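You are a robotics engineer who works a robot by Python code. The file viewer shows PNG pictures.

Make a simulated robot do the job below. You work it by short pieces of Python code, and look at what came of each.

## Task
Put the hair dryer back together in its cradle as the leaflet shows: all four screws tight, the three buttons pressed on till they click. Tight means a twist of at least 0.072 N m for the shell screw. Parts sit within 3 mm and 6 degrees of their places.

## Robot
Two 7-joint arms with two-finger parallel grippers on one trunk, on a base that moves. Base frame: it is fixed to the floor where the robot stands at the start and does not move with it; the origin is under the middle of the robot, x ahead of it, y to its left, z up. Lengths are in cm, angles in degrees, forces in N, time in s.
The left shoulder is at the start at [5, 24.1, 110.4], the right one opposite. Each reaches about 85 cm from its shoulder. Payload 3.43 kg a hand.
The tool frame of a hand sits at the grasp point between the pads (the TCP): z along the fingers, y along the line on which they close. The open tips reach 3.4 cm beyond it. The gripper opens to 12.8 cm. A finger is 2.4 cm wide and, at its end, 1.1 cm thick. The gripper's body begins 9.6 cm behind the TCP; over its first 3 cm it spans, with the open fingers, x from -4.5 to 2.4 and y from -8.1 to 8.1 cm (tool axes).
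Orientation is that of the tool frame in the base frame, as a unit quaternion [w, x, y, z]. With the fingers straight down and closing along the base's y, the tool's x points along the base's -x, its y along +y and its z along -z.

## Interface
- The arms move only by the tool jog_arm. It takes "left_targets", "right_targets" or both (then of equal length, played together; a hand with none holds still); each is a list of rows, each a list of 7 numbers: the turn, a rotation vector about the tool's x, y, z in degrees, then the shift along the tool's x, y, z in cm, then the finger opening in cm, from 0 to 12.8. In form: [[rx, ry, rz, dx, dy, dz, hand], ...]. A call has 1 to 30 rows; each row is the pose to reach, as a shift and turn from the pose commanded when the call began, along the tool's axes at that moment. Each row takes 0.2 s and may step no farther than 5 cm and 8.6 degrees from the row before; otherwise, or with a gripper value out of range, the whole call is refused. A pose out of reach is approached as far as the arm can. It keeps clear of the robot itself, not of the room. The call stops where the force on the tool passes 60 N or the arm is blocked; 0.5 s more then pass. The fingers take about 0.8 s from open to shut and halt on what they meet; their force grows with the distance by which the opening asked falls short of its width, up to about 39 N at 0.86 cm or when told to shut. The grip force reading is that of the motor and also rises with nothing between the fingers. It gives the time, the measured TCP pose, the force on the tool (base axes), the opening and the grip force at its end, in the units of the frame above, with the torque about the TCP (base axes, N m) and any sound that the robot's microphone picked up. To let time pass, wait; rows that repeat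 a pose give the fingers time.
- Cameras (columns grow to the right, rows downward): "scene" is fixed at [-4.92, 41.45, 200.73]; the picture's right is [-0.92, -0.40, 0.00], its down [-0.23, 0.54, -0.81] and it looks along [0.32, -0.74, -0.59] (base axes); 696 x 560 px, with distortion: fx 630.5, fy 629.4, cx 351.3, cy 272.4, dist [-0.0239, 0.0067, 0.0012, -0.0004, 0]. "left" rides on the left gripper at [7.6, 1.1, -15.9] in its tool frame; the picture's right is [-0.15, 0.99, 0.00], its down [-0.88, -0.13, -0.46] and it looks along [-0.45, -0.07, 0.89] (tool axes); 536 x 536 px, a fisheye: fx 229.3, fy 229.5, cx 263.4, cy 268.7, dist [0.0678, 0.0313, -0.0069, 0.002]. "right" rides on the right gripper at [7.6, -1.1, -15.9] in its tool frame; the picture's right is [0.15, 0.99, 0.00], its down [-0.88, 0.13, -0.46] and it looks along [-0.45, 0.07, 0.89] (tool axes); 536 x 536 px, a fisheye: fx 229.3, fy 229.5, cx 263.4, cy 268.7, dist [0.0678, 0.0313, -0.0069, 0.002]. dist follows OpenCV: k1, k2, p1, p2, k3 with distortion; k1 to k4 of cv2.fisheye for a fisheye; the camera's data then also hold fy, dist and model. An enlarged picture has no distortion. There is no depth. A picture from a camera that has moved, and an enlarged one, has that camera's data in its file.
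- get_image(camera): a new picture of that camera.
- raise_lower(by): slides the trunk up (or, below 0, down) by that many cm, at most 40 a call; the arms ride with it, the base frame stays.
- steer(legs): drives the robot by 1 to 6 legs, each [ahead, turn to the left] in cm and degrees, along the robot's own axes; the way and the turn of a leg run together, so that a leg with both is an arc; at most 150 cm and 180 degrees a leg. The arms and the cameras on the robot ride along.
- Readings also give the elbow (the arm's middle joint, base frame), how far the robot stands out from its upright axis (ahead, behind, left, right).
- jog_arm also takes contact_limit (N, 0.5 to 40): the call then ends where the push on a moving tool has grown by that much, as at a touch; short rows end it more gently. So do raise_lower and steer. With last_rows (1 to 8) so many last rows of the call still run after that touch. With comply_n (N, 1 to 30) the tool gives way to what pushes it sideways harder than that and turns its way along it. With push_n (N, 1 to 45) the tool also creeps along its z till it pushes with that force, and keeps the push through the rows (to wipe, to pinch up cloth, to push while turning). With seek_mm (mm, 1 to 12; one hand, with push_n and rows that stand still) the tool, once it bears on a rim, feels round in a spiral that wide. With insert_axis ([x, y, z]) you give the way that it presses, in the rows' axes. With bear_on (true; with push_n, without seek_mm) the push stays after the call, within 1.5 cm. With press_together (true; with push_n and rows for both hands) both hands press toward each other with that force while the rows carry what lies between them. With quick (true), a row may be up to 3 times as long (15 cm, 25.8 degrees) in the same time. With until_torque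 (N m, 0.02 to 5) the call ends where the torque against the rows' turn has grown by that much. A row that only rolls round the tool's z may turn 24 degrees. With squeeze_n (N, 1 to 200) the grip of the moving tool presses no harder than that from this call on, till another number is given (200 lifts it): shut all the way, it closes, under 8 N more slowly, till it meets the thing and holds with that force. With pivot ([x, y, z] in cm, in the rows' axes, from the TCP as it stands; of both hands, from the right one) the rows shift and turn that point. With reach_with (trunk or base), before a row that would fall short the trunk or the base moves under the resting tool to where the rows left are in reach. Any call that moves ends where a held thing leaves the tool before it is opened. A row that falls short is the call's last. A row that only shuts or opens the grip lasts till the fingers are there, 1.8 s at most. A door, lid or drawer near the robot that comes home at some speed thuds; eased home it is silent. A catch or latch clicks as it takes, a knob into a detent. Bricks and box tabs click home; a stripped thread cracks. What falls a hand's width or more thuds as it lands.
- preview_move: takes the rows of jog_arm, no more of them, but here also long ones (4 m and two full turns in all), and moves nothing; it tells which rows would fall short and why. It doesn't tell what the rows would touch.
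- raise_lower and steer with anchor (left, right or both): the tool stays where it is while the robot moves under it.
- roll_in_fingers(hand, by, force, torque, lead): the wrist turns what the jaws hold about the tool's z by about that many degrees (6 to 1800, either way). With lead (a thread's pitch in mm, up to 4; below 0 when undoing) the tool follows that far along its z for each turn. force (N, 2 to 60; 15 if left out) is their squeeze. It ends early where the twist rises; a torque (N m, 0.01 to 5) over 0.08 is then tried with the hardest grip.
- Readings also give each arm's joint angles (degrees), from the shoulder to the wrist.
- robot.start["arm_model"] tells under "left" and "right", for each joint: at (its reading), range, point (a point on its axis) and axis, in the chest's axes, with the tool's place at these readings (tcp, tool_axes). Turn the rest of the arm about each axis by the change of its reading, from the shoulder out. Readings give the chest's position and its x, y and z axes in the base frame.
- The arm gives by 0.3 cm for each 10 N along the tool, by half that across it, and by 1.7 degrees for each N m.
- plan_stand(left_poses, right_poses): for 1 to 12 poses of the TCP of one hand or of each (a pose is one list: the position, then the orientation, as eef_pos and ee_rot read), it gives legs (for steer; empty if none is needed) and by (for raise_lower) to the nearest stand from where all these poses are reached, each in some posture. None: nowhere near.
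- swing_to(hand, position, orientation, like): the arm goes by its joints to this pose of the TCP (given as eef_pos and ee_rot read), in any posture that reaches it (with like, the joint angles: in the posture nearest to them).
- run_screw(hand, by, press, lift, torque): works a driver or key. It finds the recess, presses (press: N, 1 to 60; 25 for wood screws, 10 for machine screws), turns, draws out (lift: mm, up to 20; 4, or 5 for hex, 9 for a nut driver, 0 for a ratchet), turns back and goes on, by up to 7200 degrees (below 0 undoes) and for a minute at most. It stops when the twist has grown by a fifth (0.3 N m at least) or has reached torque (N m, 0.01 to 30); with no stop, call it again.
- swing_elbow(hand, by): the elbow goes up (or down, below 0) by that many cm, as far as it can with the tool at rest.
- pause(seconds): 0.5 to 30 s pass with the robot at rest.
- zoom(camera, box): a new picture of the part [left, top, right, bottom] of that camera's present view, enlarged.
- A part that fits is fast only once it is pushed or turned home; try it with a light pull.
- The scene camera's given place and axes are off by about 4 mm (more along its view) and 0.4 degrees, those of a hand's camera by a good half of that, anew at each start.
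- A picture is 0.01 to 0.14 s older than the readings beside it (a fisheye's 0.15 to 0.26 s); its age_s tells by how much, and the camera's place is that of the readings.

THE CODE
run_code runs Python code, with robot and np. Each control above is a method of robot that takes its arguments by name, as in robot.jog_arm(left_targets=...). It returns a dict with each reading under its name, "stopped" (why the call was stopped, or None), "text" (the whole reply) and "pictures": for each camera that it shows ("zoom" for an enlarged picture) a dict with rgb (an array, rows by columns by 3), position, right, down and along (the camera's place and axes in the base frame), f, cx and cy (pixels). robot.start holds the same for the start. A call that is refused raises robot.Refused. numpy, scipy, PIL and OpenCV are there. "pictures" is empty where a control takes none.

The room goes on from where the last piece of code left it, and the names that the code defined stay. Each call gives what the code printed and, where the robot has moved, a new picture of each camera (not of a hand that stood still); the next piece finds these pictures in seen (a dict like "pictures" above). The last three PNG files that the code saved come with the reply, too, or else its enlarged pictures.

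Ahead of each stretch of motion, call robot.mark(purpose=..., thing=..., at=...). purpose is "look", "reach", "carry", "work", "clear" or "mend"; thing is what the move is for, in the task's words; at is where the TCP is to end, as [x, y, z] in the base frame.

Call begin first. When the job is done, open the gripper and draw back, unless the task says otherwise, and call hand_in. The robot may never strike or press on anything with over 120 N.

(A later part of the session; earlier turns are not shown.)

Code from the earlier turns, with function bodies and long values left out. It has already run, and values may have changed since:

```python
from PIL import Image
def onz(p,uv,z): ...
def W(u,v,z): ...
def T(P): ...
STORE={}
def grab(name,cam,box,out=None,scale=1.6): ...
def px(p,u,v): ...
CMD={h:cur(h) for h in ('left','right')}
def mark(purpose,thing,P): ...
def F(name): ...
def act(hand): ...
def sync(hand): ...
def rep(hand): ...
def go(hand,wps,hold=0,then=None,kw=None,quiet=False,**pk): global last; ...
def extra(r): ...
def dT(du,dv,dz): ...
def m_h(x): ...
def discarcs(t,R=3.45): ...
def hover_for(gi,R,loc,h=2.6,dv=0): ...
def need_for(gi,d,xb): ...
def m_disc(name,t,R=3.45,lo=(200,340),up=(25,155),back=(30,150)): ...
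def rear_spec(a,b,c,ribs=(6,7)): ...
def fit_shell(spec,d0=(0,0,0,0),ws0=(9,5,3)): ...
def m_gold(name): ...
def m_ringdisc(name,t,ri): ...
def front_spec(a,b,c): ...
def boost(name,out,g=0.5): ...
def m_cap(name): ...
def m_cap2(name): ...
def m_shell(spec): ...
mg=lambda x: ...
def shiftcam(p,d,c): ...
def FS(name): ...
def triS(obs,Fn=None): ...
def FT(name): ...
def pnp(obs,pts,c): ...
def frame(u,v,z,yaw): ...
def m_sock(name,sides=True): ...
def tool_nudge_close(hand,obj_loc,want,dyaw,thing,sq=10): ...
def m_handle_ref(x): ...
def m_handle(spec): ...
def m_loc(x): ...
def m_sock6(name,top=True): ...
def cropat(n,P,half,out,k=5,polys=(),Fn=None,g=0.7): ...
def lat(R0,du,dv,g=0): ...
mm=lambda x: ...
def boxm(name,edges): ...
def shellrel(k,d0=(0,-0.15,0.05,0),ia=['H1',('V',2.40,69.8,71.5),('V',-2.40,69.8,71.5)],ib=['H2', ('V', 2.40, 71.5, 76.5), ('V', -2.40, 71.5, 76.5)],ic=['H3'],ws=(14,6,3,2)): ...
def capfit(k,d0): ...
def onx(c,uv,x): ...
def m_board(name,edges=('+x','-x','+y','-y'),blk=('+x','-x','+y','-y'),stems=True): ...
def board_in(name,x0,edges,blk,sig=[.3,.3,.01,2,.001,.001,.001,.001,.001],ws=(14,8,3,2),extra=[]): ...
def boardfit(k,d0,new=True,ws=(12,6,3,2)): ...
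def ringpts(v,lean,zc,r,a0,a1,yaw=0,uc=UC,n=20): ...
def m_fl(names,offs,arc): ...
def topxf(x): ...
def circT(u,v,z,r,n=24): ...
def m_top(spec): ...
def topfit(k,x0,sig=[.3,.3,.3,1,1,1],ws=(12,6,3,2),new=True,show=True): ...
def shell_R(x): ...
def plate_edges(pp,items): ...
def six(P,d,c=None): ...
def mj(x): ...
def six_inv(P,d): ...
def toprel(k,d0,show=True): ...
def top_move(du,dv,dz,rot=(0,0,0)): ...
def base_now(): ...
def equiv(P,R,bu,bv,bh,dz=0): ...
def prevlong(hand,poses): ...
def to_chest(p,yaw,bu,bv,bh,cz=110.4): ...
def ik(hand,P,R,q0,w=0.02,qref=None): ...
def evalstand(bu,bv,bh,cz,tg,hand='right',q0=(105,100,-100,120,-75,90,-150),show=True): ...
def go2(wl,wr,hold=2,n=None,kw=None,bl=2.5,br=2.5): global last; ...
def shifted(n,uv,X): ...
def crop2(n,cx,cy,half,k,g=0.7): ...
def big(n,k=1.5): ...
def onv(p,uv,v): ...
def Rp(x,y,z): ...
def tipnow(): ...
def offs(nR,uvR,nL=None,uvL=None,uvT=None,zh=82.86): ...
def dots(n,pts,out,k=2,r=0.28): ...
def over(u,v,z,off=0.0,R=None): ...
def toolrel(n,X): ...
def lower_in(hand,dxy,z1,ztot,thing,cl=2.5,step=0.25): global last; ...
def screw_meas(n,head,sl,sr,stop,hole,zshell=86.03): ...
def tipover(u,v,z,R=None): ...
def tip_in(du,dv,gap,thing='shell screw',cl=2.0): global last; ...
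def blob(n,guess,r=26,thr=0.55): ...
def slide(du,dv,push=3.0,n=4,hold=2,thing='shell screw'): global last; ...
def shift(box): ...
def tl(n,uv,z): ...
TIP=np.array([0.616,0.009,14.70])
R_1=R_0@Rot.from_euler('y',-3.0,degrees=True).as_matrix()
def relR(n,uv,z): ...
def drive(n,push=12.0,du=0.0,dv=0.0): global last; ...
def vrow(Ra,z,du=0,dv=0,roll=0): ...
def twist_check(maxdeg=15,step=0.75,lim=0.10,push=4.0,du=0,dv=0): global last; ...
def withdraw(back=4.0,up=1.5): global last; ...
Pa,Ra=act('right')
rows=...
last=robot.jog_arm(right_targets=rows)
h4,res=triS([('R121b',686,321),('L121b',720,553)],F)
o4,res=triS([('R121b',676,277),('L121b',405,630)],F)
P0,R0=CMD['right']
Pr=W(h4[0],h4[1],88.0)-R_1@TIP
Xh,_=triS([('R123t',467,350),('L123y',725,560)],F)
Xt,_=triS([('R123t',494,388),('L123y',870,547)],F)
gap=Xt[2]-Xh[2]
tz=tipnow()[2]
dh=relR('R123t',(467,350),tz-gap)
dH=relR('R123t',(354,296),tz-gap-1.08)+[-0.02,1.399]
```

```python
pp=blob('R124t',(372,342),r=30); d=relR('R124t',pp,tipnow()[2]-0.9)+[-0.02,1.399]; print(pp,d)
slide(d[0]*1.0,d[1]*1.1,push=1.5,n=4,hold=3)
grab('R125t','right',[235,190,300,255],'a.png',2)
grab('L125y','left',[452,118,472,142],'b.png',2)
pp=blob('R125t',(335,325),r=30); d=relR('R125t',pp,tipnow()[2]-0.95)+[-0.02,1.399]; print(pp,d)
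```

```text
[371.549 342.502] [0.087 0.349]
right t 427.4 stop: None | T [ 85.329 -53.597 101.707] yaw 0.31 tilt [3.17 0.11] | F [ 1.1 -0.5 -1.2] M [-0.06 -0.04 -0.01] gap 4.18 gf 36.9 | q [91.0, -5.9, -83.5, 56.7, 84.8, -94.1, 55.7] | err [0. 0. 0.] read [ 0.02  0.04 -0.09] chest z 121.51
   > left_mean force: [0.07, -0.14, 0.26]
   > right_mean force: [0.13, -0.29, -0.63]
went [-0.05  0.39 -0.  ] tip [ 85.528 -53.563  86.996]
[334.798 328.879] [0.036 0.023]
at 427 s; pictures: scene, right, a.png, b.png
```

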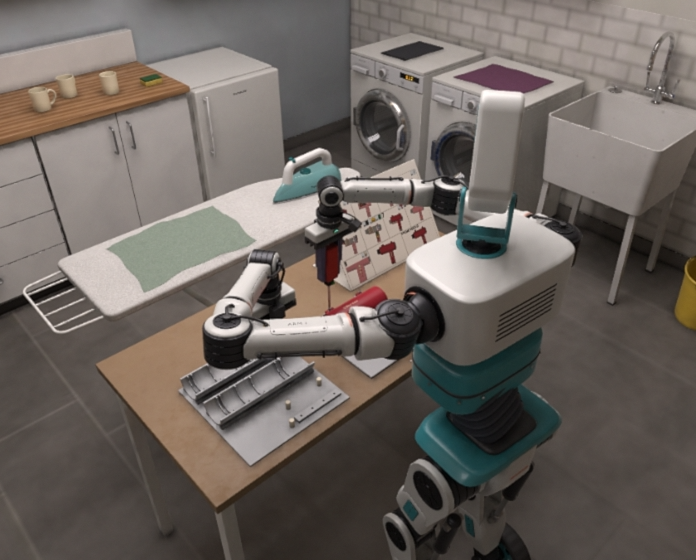

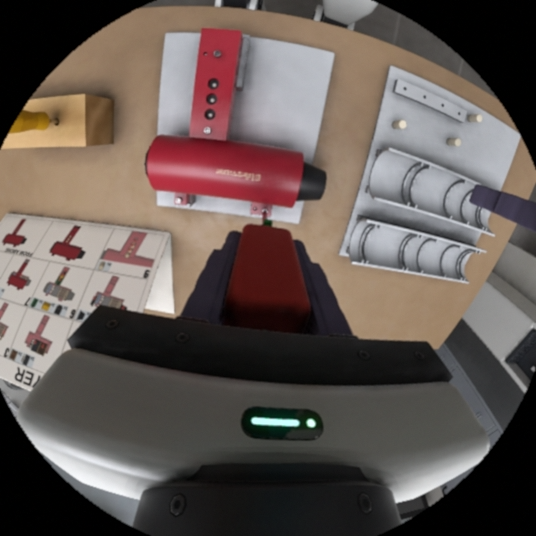

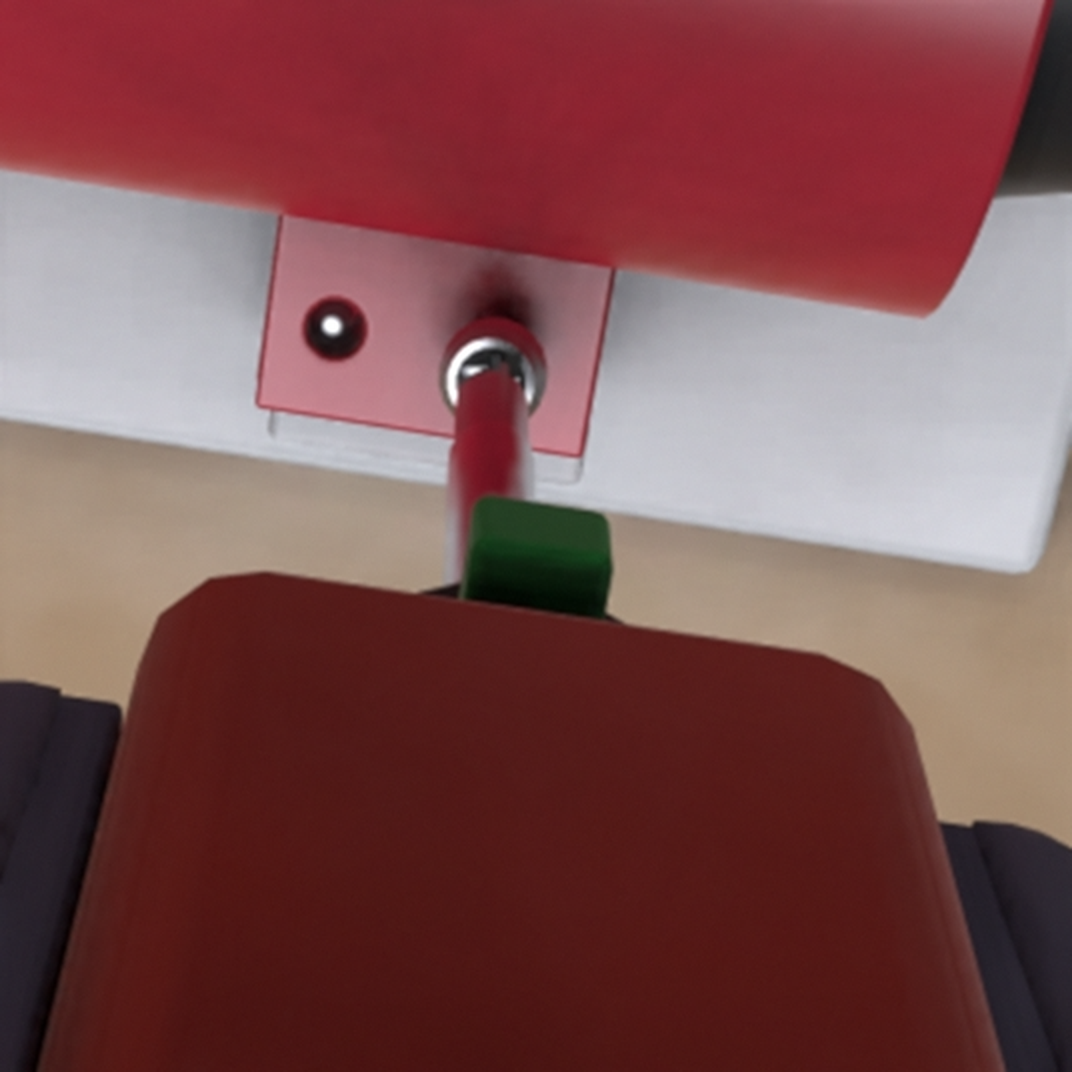

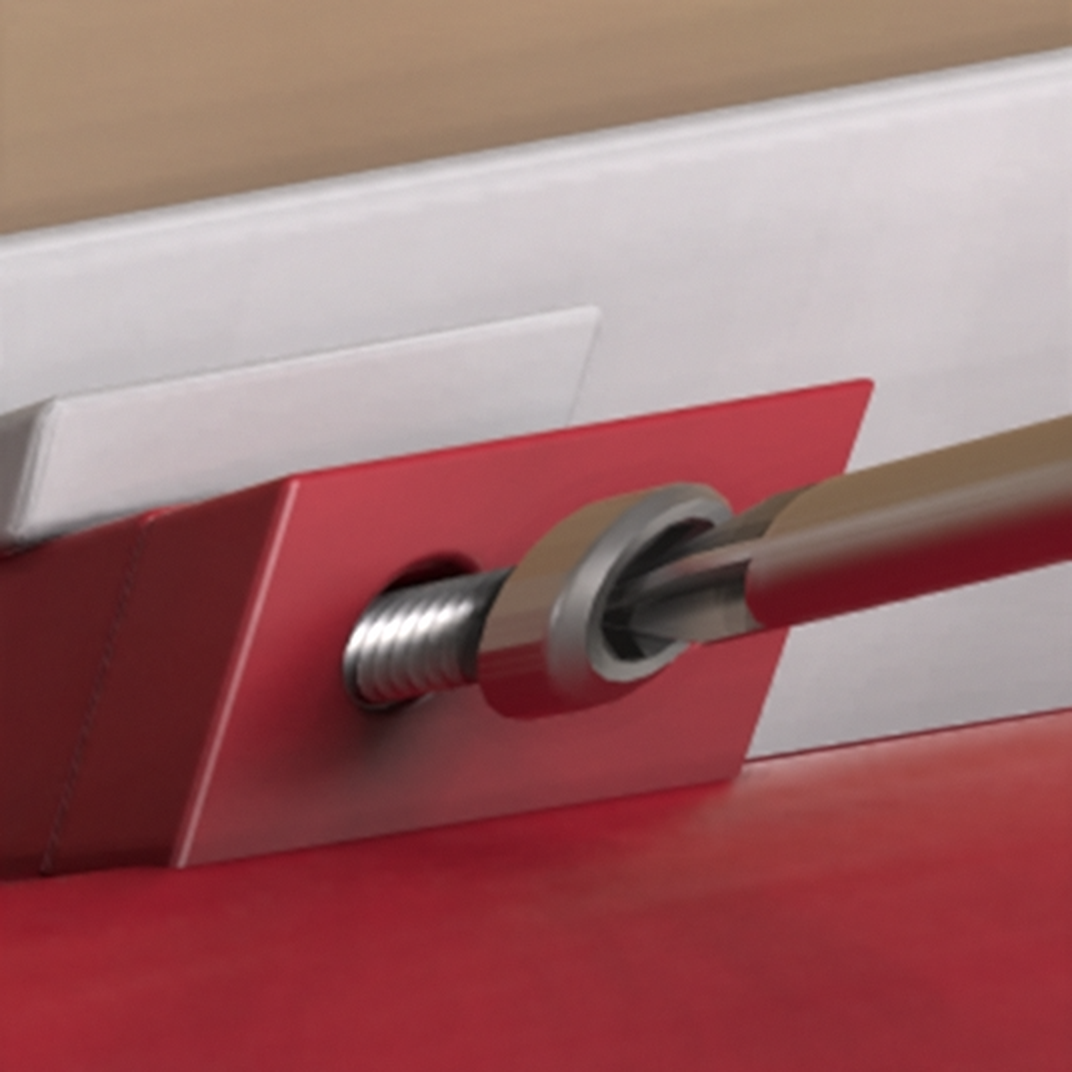

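```python
def drive2(push=13.0,lim=0.08,du=0.0,dv=0.0,calls=2):
    global last
    Pa,Ra=act('right'); mark('work','shell screw',Pa+dT(0,0,-0.75))
    for c in range(calls):
        n=30 if c==0 else 12
        rows=[vrow(Ra,0,du*min(1,k/6)*(c==0),dv*min(1,k/6)*(c==0),roll=0.08*k) for k in range(1,n+1)]
        last=robot.jog_arm(right_targets=rows,push_n=push,until_torque=lim)
        print(last['time'],last['stopped'],last['right_eef_pos'][2],T(last['right_wrist_force']).round(1),last['right_torque'])
        if last['stopped']: break
    if not last['stopped']:
        last=robot.jog_arm(right_targets=[vrow(Ra,0)]*3,push_n=2.0)
    sync('right'); rep('right'); extra(last); print('went',T(CMD['right'][0]-Pa).round(2),'tip',T(tipnow()))
drive2(du=-0.02,dv=0.0)
grab('R126t','right',[235,190,300,255],'a.png',2)
grab('L126y','left',[452,118,472,142],'b.png',2)
```

```text
433.7 stopped in row 27 (right hand): the torque grew by the amount asked; the commanded pose is now the measured one 100.64 [ 0.3 -0.3 -1.1] [-0.05, -0.03, 0.17]
right t 433.7 stop: stopped in row 27 (right hand): the torque grew by the amount asked; the commanded pose is now the measured one | T [ 85.546 -53.594 100.834] yaw -1.13 tilt [2.58 0.3 ] | F [ 0.3 -0.3 -1.1] M [-0.03 -0.05  0.17] gap 4.18 gf 37.5 | q [89.9, -6.4, -83.3, 55.2, 84.2, -93.8, 56.1] | err [-0.02 -0.   -0.01] read [-0.07  0.13 -0.19] chest z 121.49
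   > stopped in row 27 (right hand): the torque grew by the amount asked; the commanded pose is now the measured one
went [ 0.23  0.   -0.87] tip [ 85.592 -53.497  86.121]
at 434 s; pictures: scene, right, a.png, b.png
```

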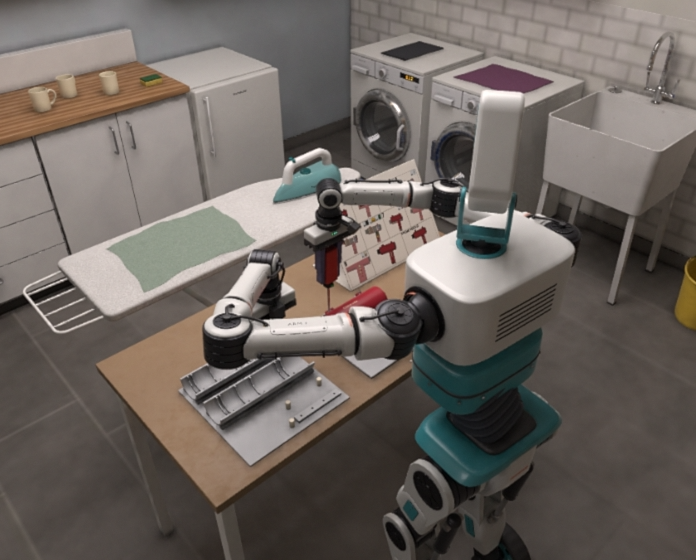

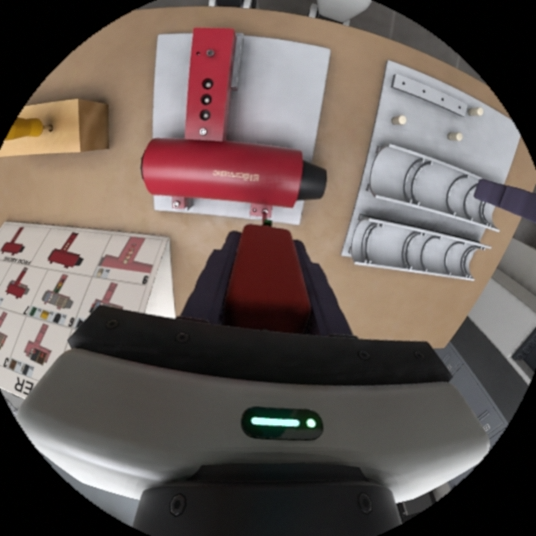

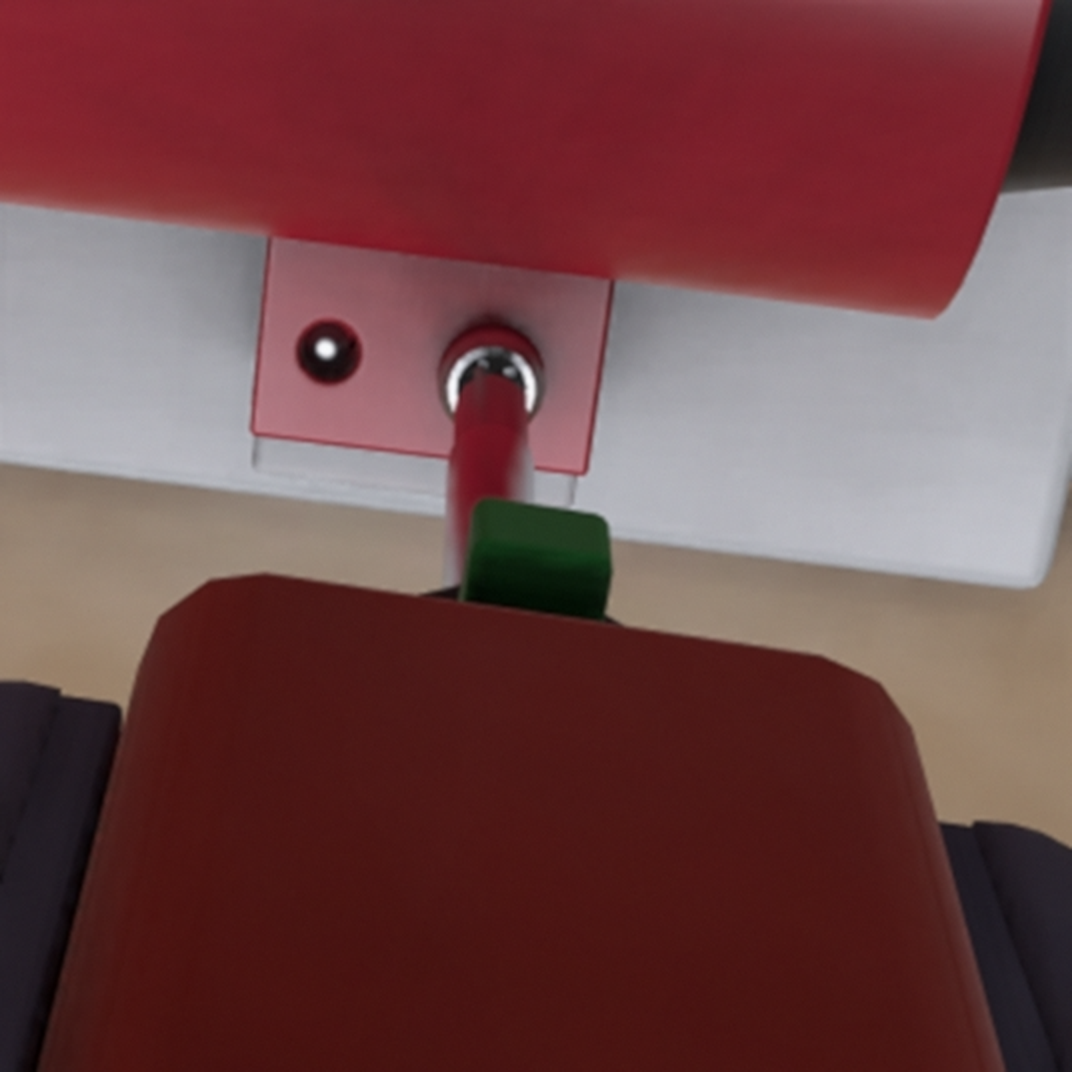

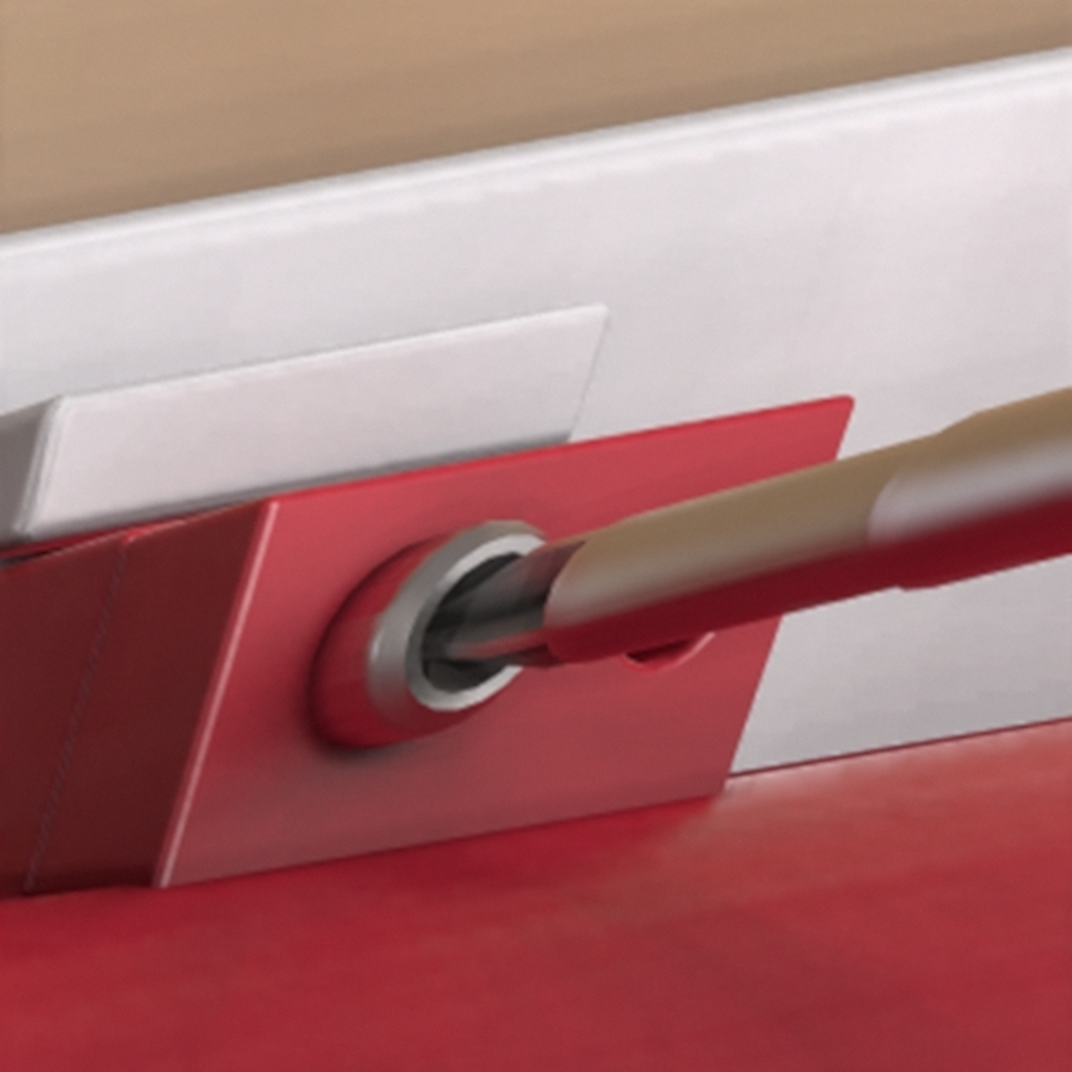

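```python
def free_bit(back=7.5,up=0.45):
    global last
    Pa,Ra=act('right'); mark('clear','shell screw',Pa+dT(0,0,up))
    rows=[vrow(Ra,0,roll=-back*0.3),vrow(Ra,0,roll=-back*0.7),vrow(Ra,0.03,roll=-back)]+[vrow(Ra,up*k,roll=-back) for k in (0.25,0.5,0.75,1,1,1)]
    last=robot.jog_arm(right_targets=rows); sync('right'); rep('right'); extra(last); print('went',T(CMD['right'][0]-Pa).round(2),'tip',T(tipnow()))
free_bit()
grab('L127y','left',[452,118,472,142],'a.png',2)
grab('R127b','right',[150,170,210,230],'b.png',2)
grab('L127c','left',[495,125,520,148],'c.png',2)
```

```text
right t 436.0 stop: None | T [ 85.472 -53.608 101.31 ] yaw 5.99 tilt [2.48 0.68] | F [-0.  -0.9 -2.9] M [ 0.01 -0.01 -0.02] gap 4.18 gf 37.2 | q [90.1, -6.3, -82.8, 55.1, 84.2, -94.1, 48.9] | err [0. 0. 0.] read [ 0.13  0.07 -0.13] chest z 121.51
   > left_mean force: [0.08, -0.11, 0.4]
   > right_mean force: [-0.15, 0.18, -3.2]
went [-0.07 -0.01  0.48] tip [ 85.494 -53.49   86.598]
at 436 s; pictures: scene, right, a.png, b.png, c.png
```

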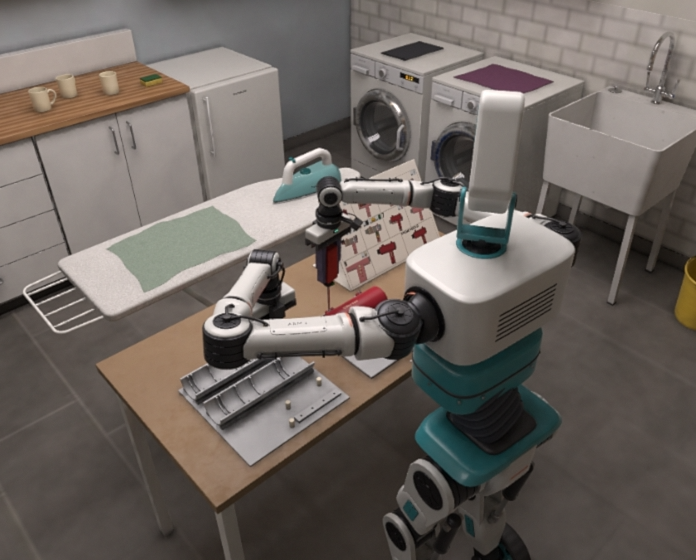

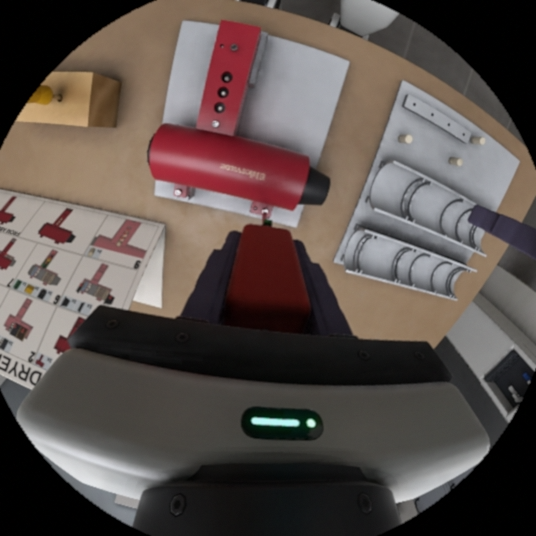

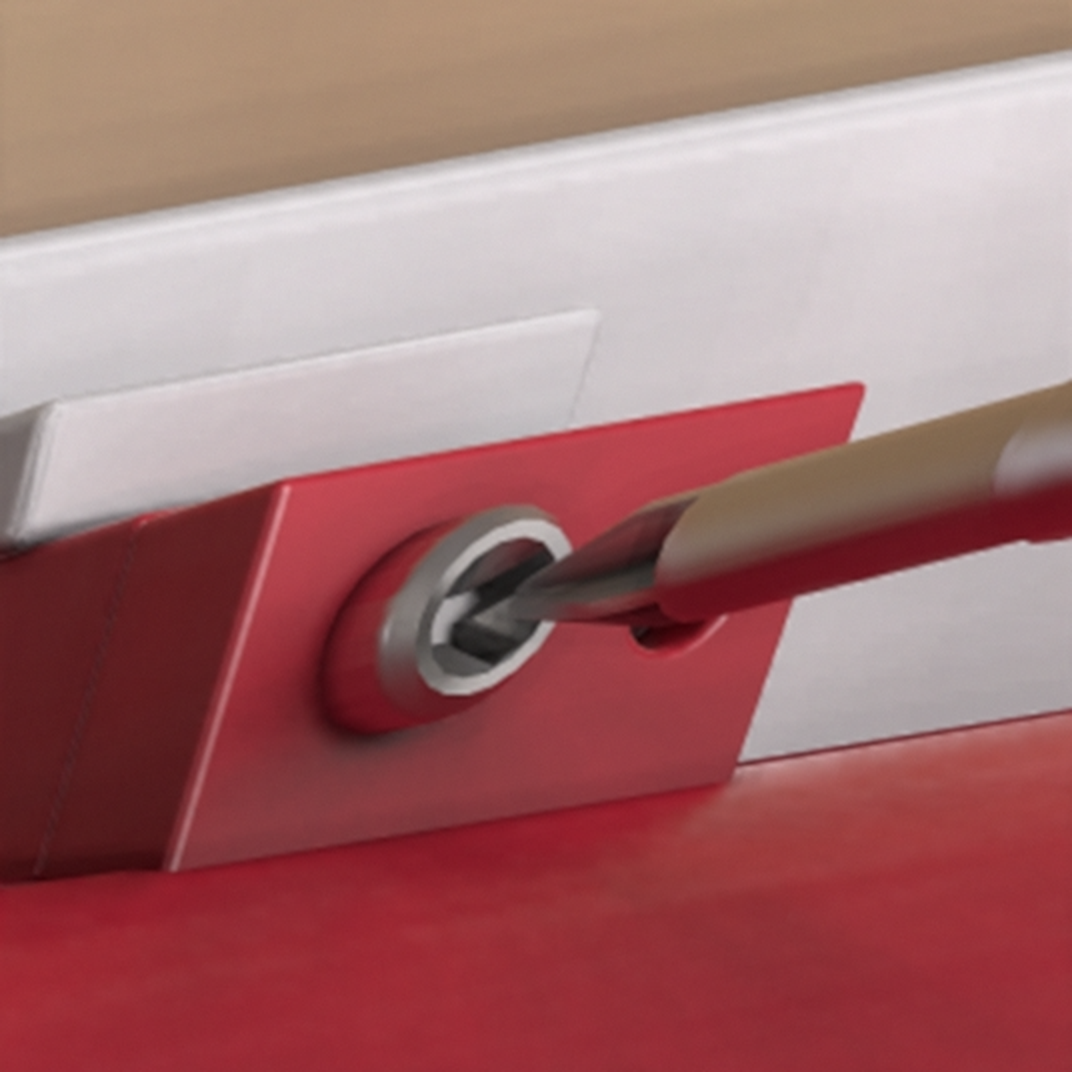

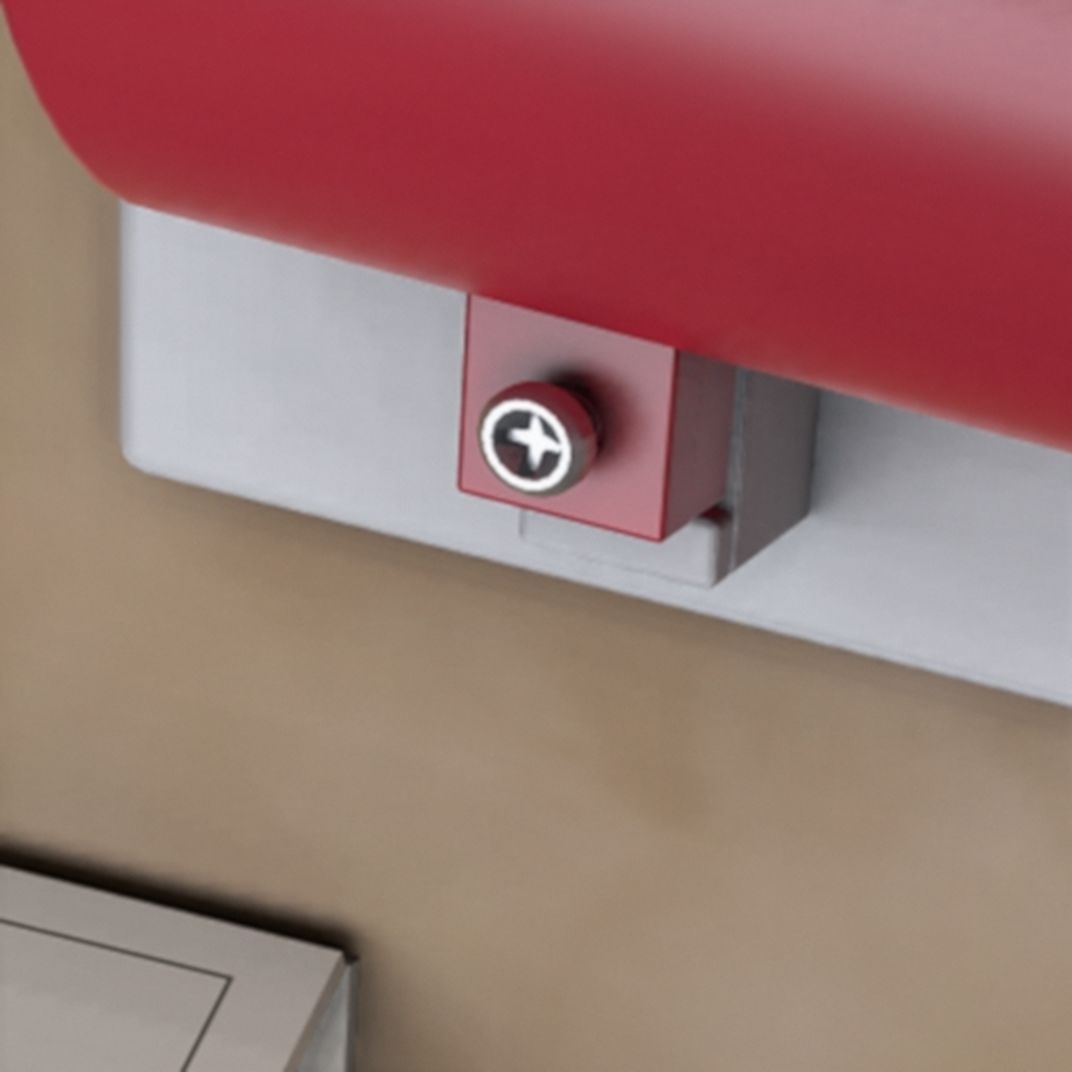

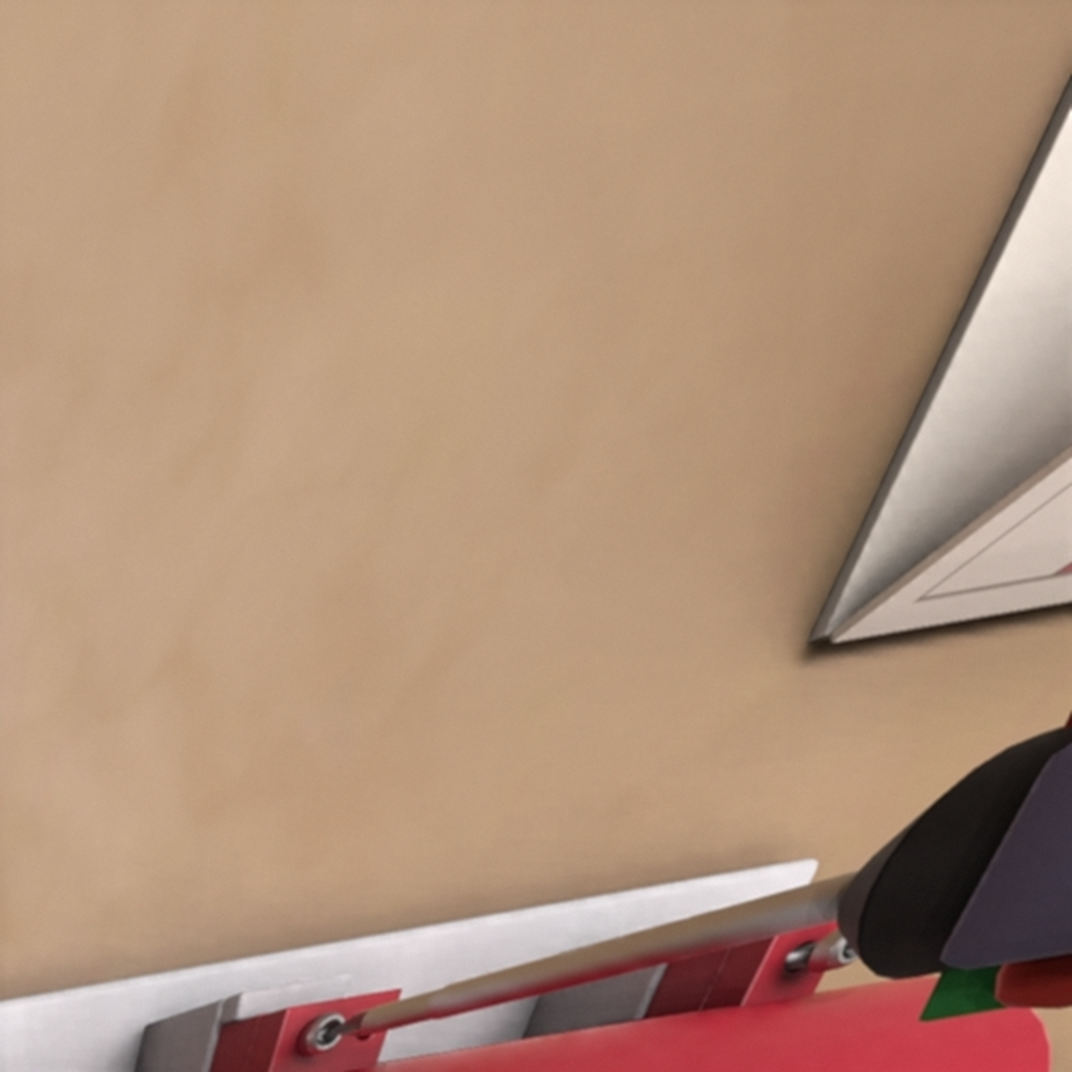

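```python
h3,res=triS([('R127b',525,445),('L127c',847,953)],F); print('head3',h3,res)
h3b=T(onz(F('R127b'),px(STORE['R127b'],525,445),87.15)); print(h3b)
P0,R0=CMD['right']
Pr=W(h3b[0],h3b[1],88.0)-R_1@TIP
mark('reach','shell screw',Pr)
go('right',[(P0+dT(0,0,1.2),R0,0,1.4),(P0+dT(0,-0.5,2.4),R0,0,2.5),(Pr+dT(0,0.5,1.0),R_1,0,3.5),(Pr,R_1,0,1.2)],hold=2,blend=1.5)
print('tip',T(tipnow()))
grab('R128t','right',[235,190,300,255],'a.png',2)
grab('L128y','left',[495,125,520,148],None,2); Image.fromarray(crop2('L128y',850,950,55,9)).save('b.png')
```

```text
head3 [ 85.378 -65.363  87.076] [0.03 0.03]
[ 85.39  -65.347  87.15 ]
right t 438.2 stop: None | T [ 85.361 -65.371 102.552] yaw 0.18 tilt [ 2.89 -0.06] | F [ 0.6  0.7 -4. ] M [-0.01  0.02  0.  ] gap 4.18 gf 36.7 | q [89.3, 13.6, -81.1, 72.9, 84.4, -96.3, 52.4] | err [ 0.12 -0.01 -0.16] read [-0.09  0.1  -0.29] chest z 121.87
   > left_mean force: [-0.1, -0.05, -0.12]
   > right_mean force: [-0.22, 0.04, -2.97]
tip [ 85.487 -65.38   87.84 ]
at 438 s; pictures: scene, right, a.png, b.png
```

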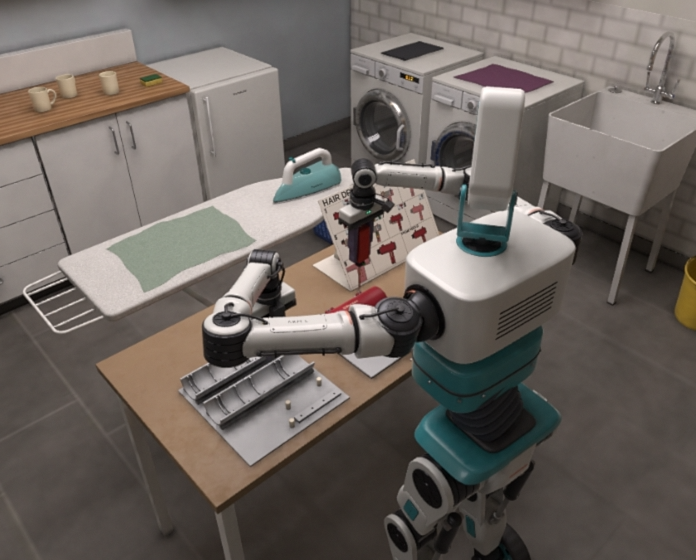

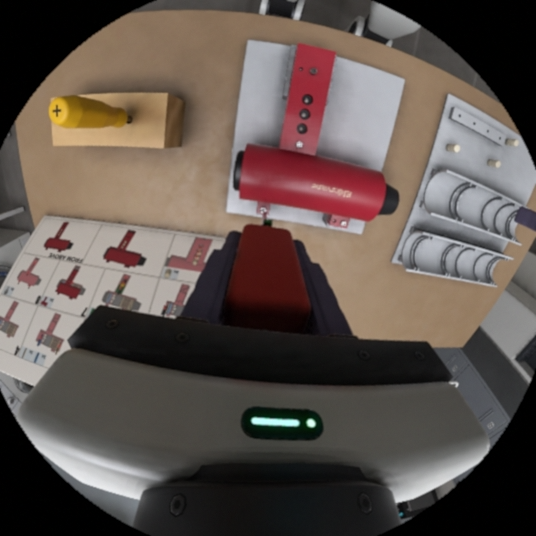

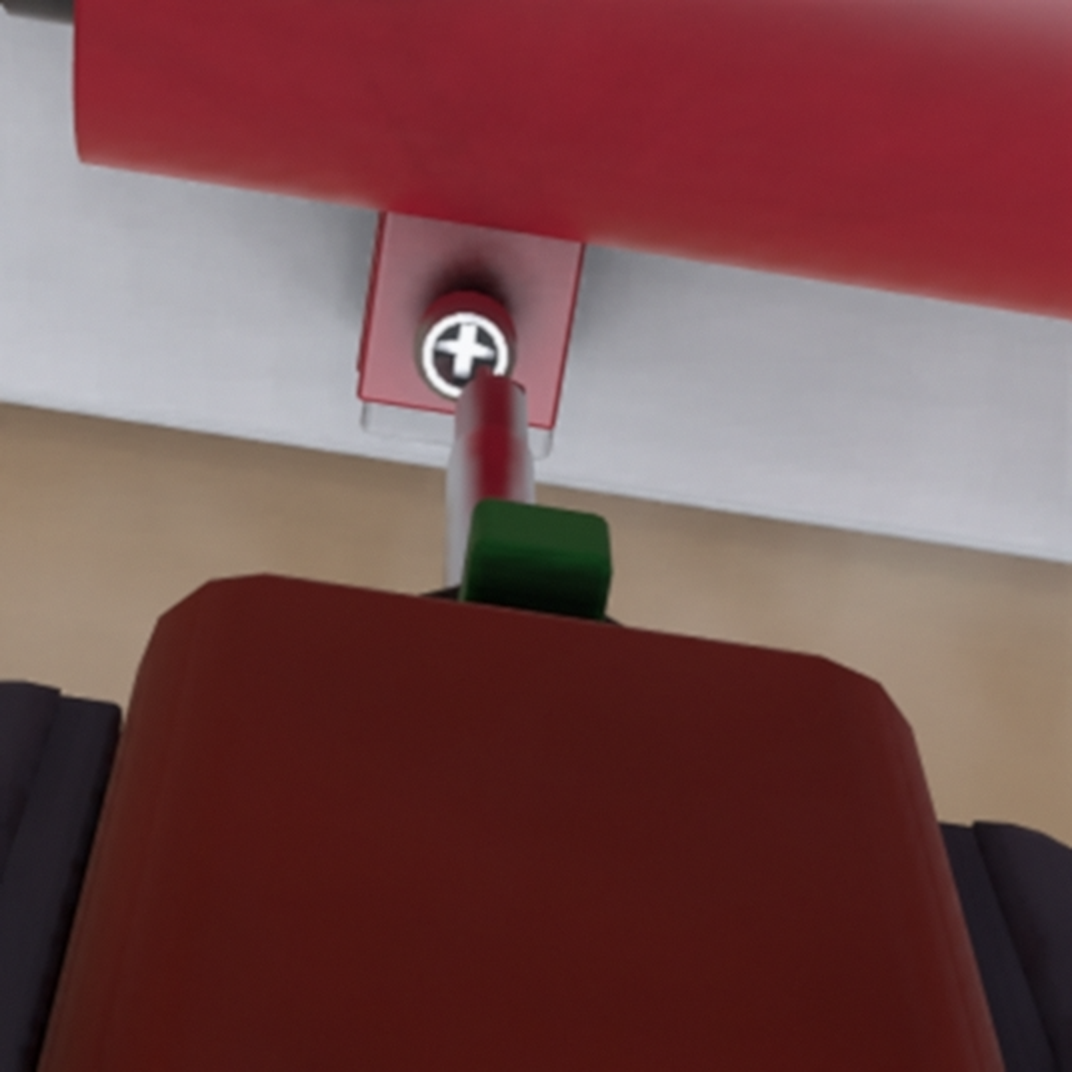

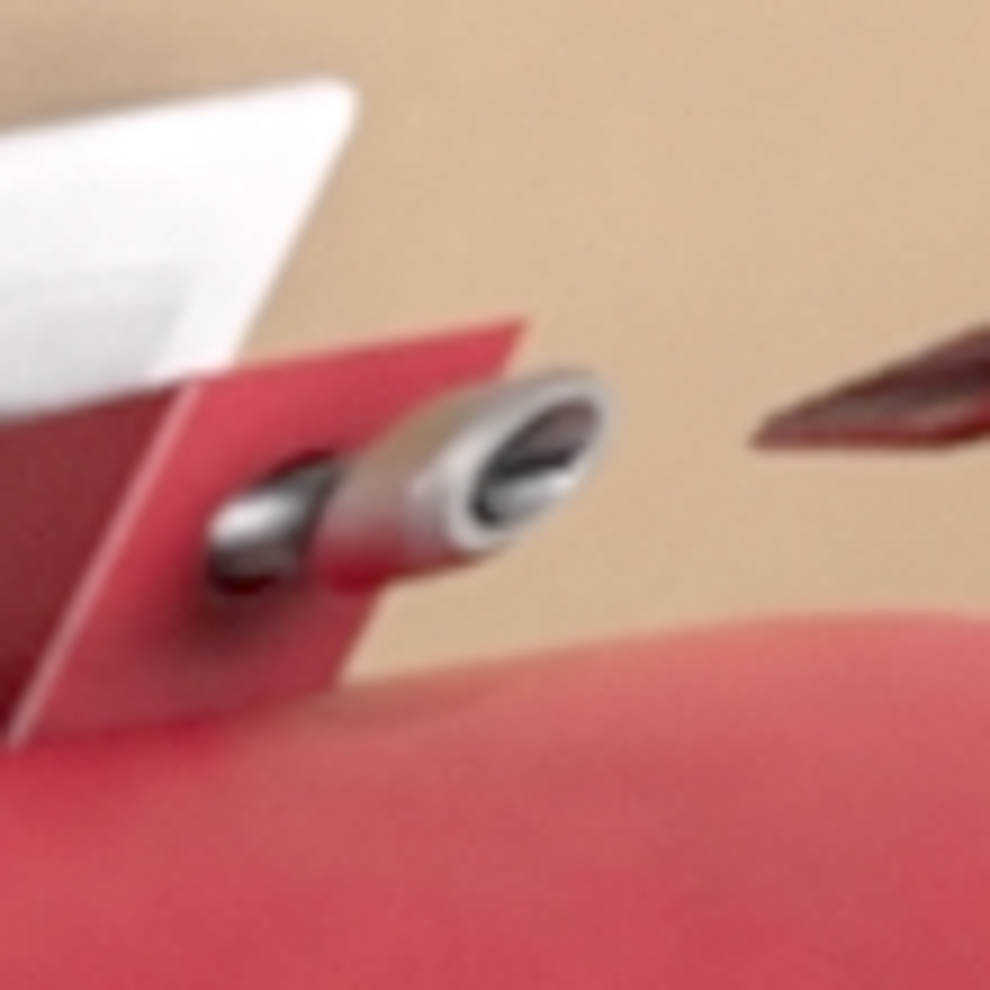

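```python
Xh,_=triS([('R128t',465,355),('L128y',858.9,942.2)],F); Xt,_=triS([('R128t',493,388),('L128y',907.1,937.8)],F); print(Xh,Xt,Xh-Xt)
gap=Xt[2]-Xh[2]; tz=tipnow()[2]
dh=relR('R128t',(465,355),tz-gap)
c1=relR('R128t',(360,399),tz-gap-1.0); c2=relR('R128t',(554,428),tz-gap-1.0); print('head',dh,'lug corners',c1,c2,'gap',gap)
e1=relR('R126t',(253,433),86.0); e2=relR('R126t',(586,473),86.0); print('H4 lug corners from axis',e1,e2)
tip_in(0.7*dh[0],0.8*dh[1],gap)
grab('R129t','right',[235,190,300,255],'a.png',2)
grab('L129y','left',[495,125,520,148],None,2); Image.fromarray(crop2('L129y',850,950,55,9)).save('b.png')
```

```text
[ 85.552 -65.627  86.97 ] [ 85.459 -65.379  87.922] [ 0.093 -0.248 -0.952]
head [ 0.104 -0.245] lug corners [ 0.918 -1.074] [0.91  0.672] gap 0.9518305302733978
H4 lug corners from axis [ 0.75  -1.954] [0.725 0.875]
right t 440.5 stop: stopped in row 9 (right hand): the force on the tool changed by as much as was asked; the commanded pose now lies on the row's line, as far along as the tool got | T [ 85.472 -65.513 101.456] yaw 0.16 tilt [ 2.71 -0.07] | F [-0.9  0.3 -3. ] M [-0.05  0.04 -0.01] gap 4.18 gf 37.0 | q [88.2, 13.8, -81.5, 72.8, 83.6, -95.5, 52.0] | err [0. 0. 0.] read [-0.06 -0.06 -0.2 ] chest z 121.86
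   > stopped in row 9 (right hand): the force on the tool changed by as much as was asked; the commanded pose now lies on the row's line, as far along as the tool got
went [ 0.11 -0.14 -1.1 ] tip [ 85.553 -65.524  86.744]
at 441 s; pictures: scene, right, a.png, b.png
```

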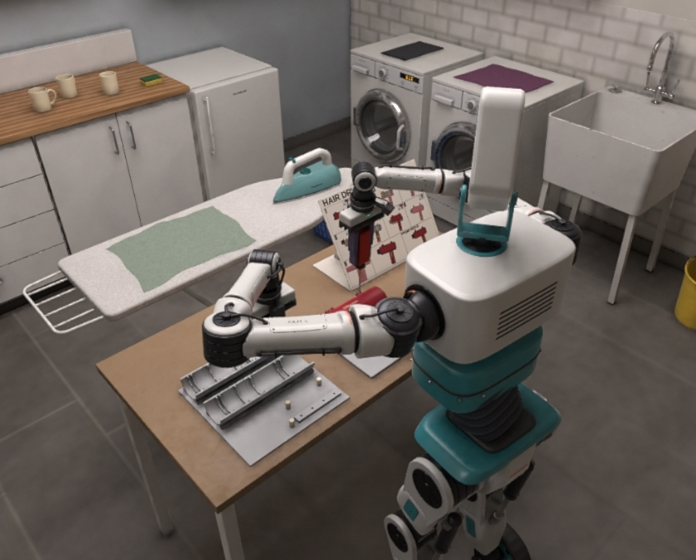

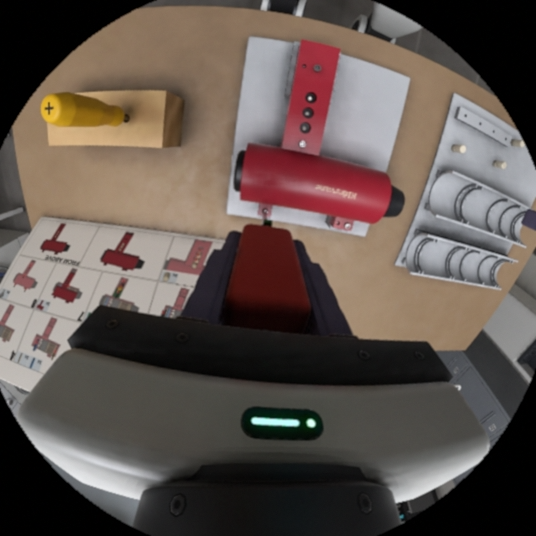

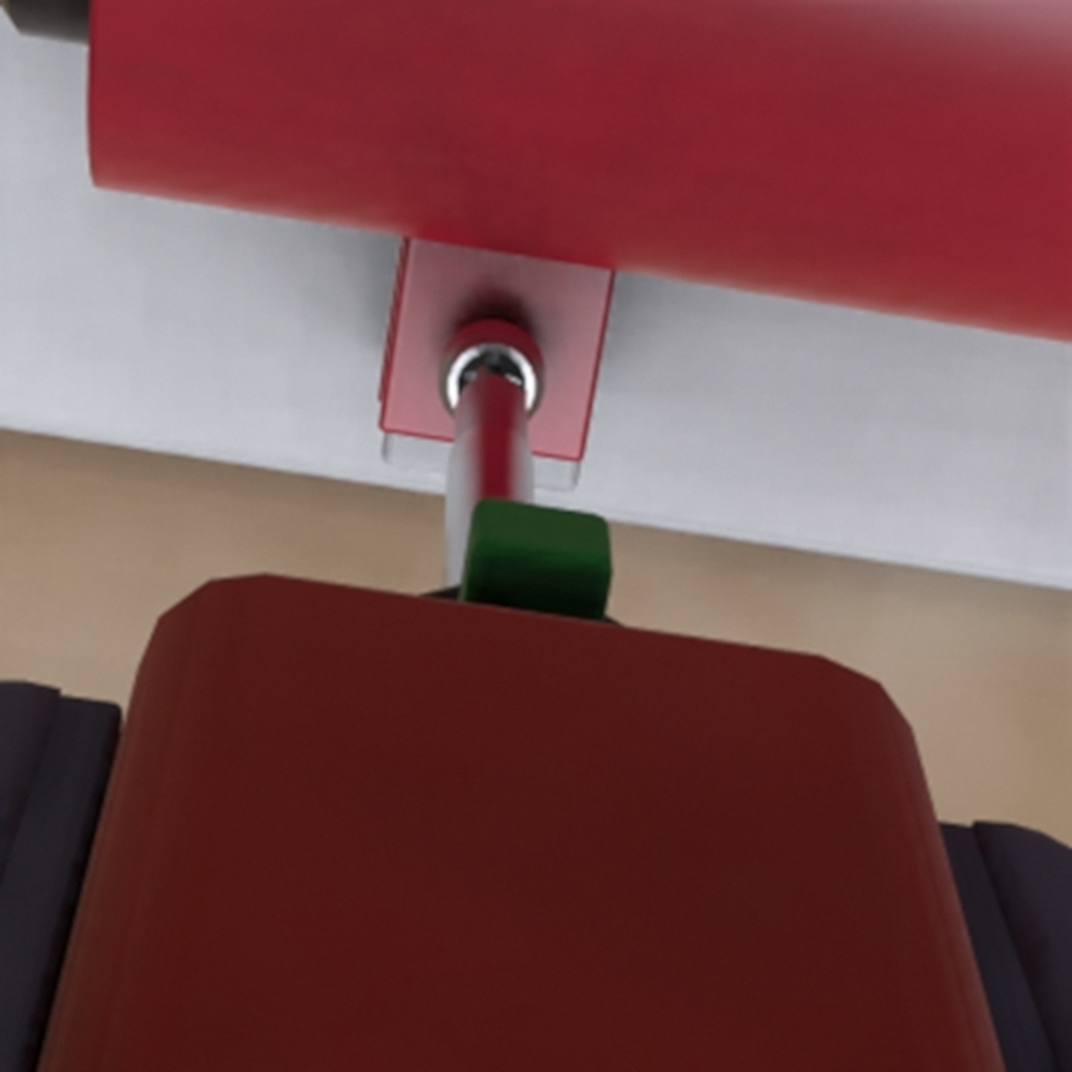

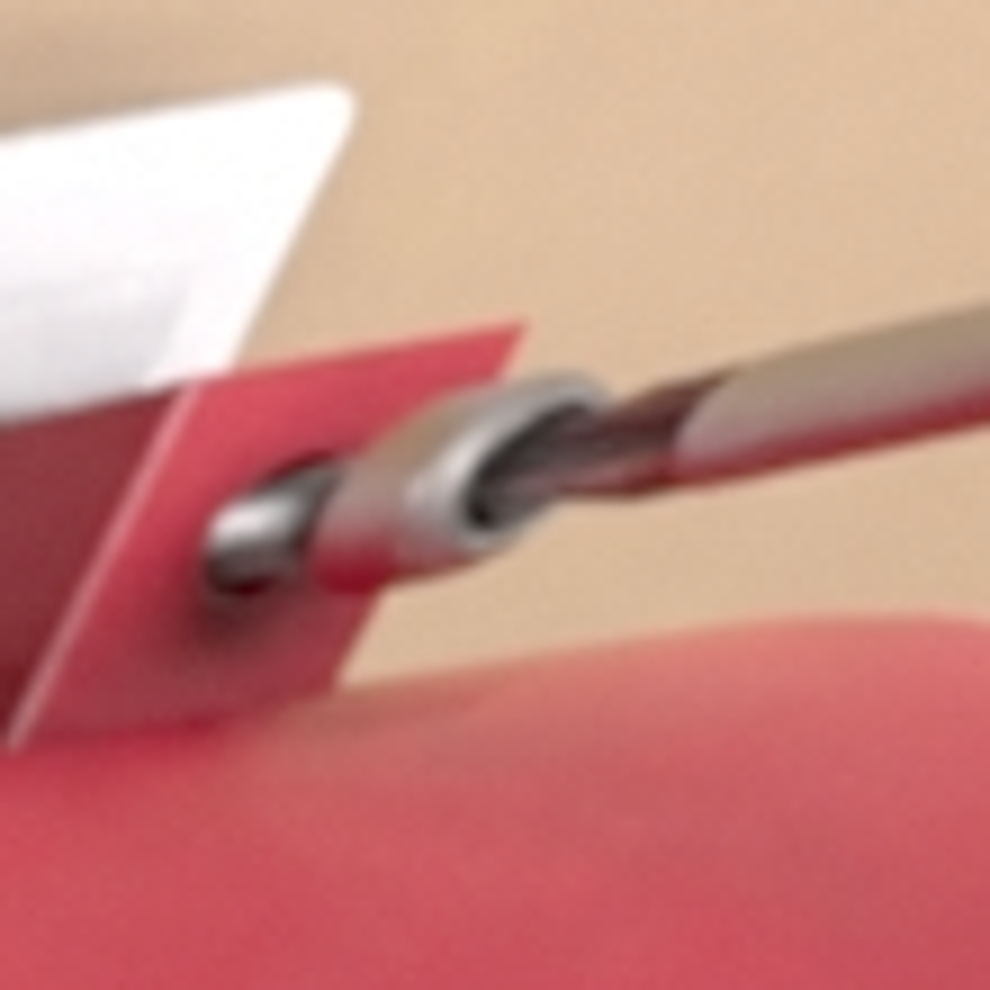

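```python
print(relR('R129t',(382,431),tipnow()[2]-0.8),relR('R129t',(583,460),tipnow()[2]-0.8))
drive2(du=-0.04,dv=0.0)
grab('R130t','right',[235,190,300,255],'a.png',2)
grab('L130y','left',[495,125,520,148],None,2); Image.fromarray(crop2('L130y',850,950,55,9)).save('b.png')
```

```text
[ 0.821 -0.857] [0.805 0.894]
446.1 stopped in row 26 (right hand): the torque grew by the amount asked; the commanded pose is now the measured one 100.8 [-1.2 -1.1 -1.9] [0.08, -0.09, 0.01]
right t 446.1 stop: stopped in row 26 (right hand): the torque grew by the amount asked; the commanded pose is now the measured one | T [ 85.49  -65.497 101.016] yaw -1.43 tilt [ 2.87 -0.31] | F [-1.2 -1.1 -1.9] M [ 0.11 -0.05  0.01] gap 4.18 gf 37.1 | q [87.7, 13.5, -81.6, 72.8, 82.9, -95.5, 53.9] | err [-0.01 -0.01  0.01] read [-0.06  0.14 -0.22] chest z 121.85
   > stopped in row 26 (right hand): the torque grew by the amount asked; the commanded pose is now the measured one
went [ 0.03  0.03 -0.45] tip [ 85.616 -65.544  86.298]
at 447 s; pictures: scene, right, a.png, b.png
```

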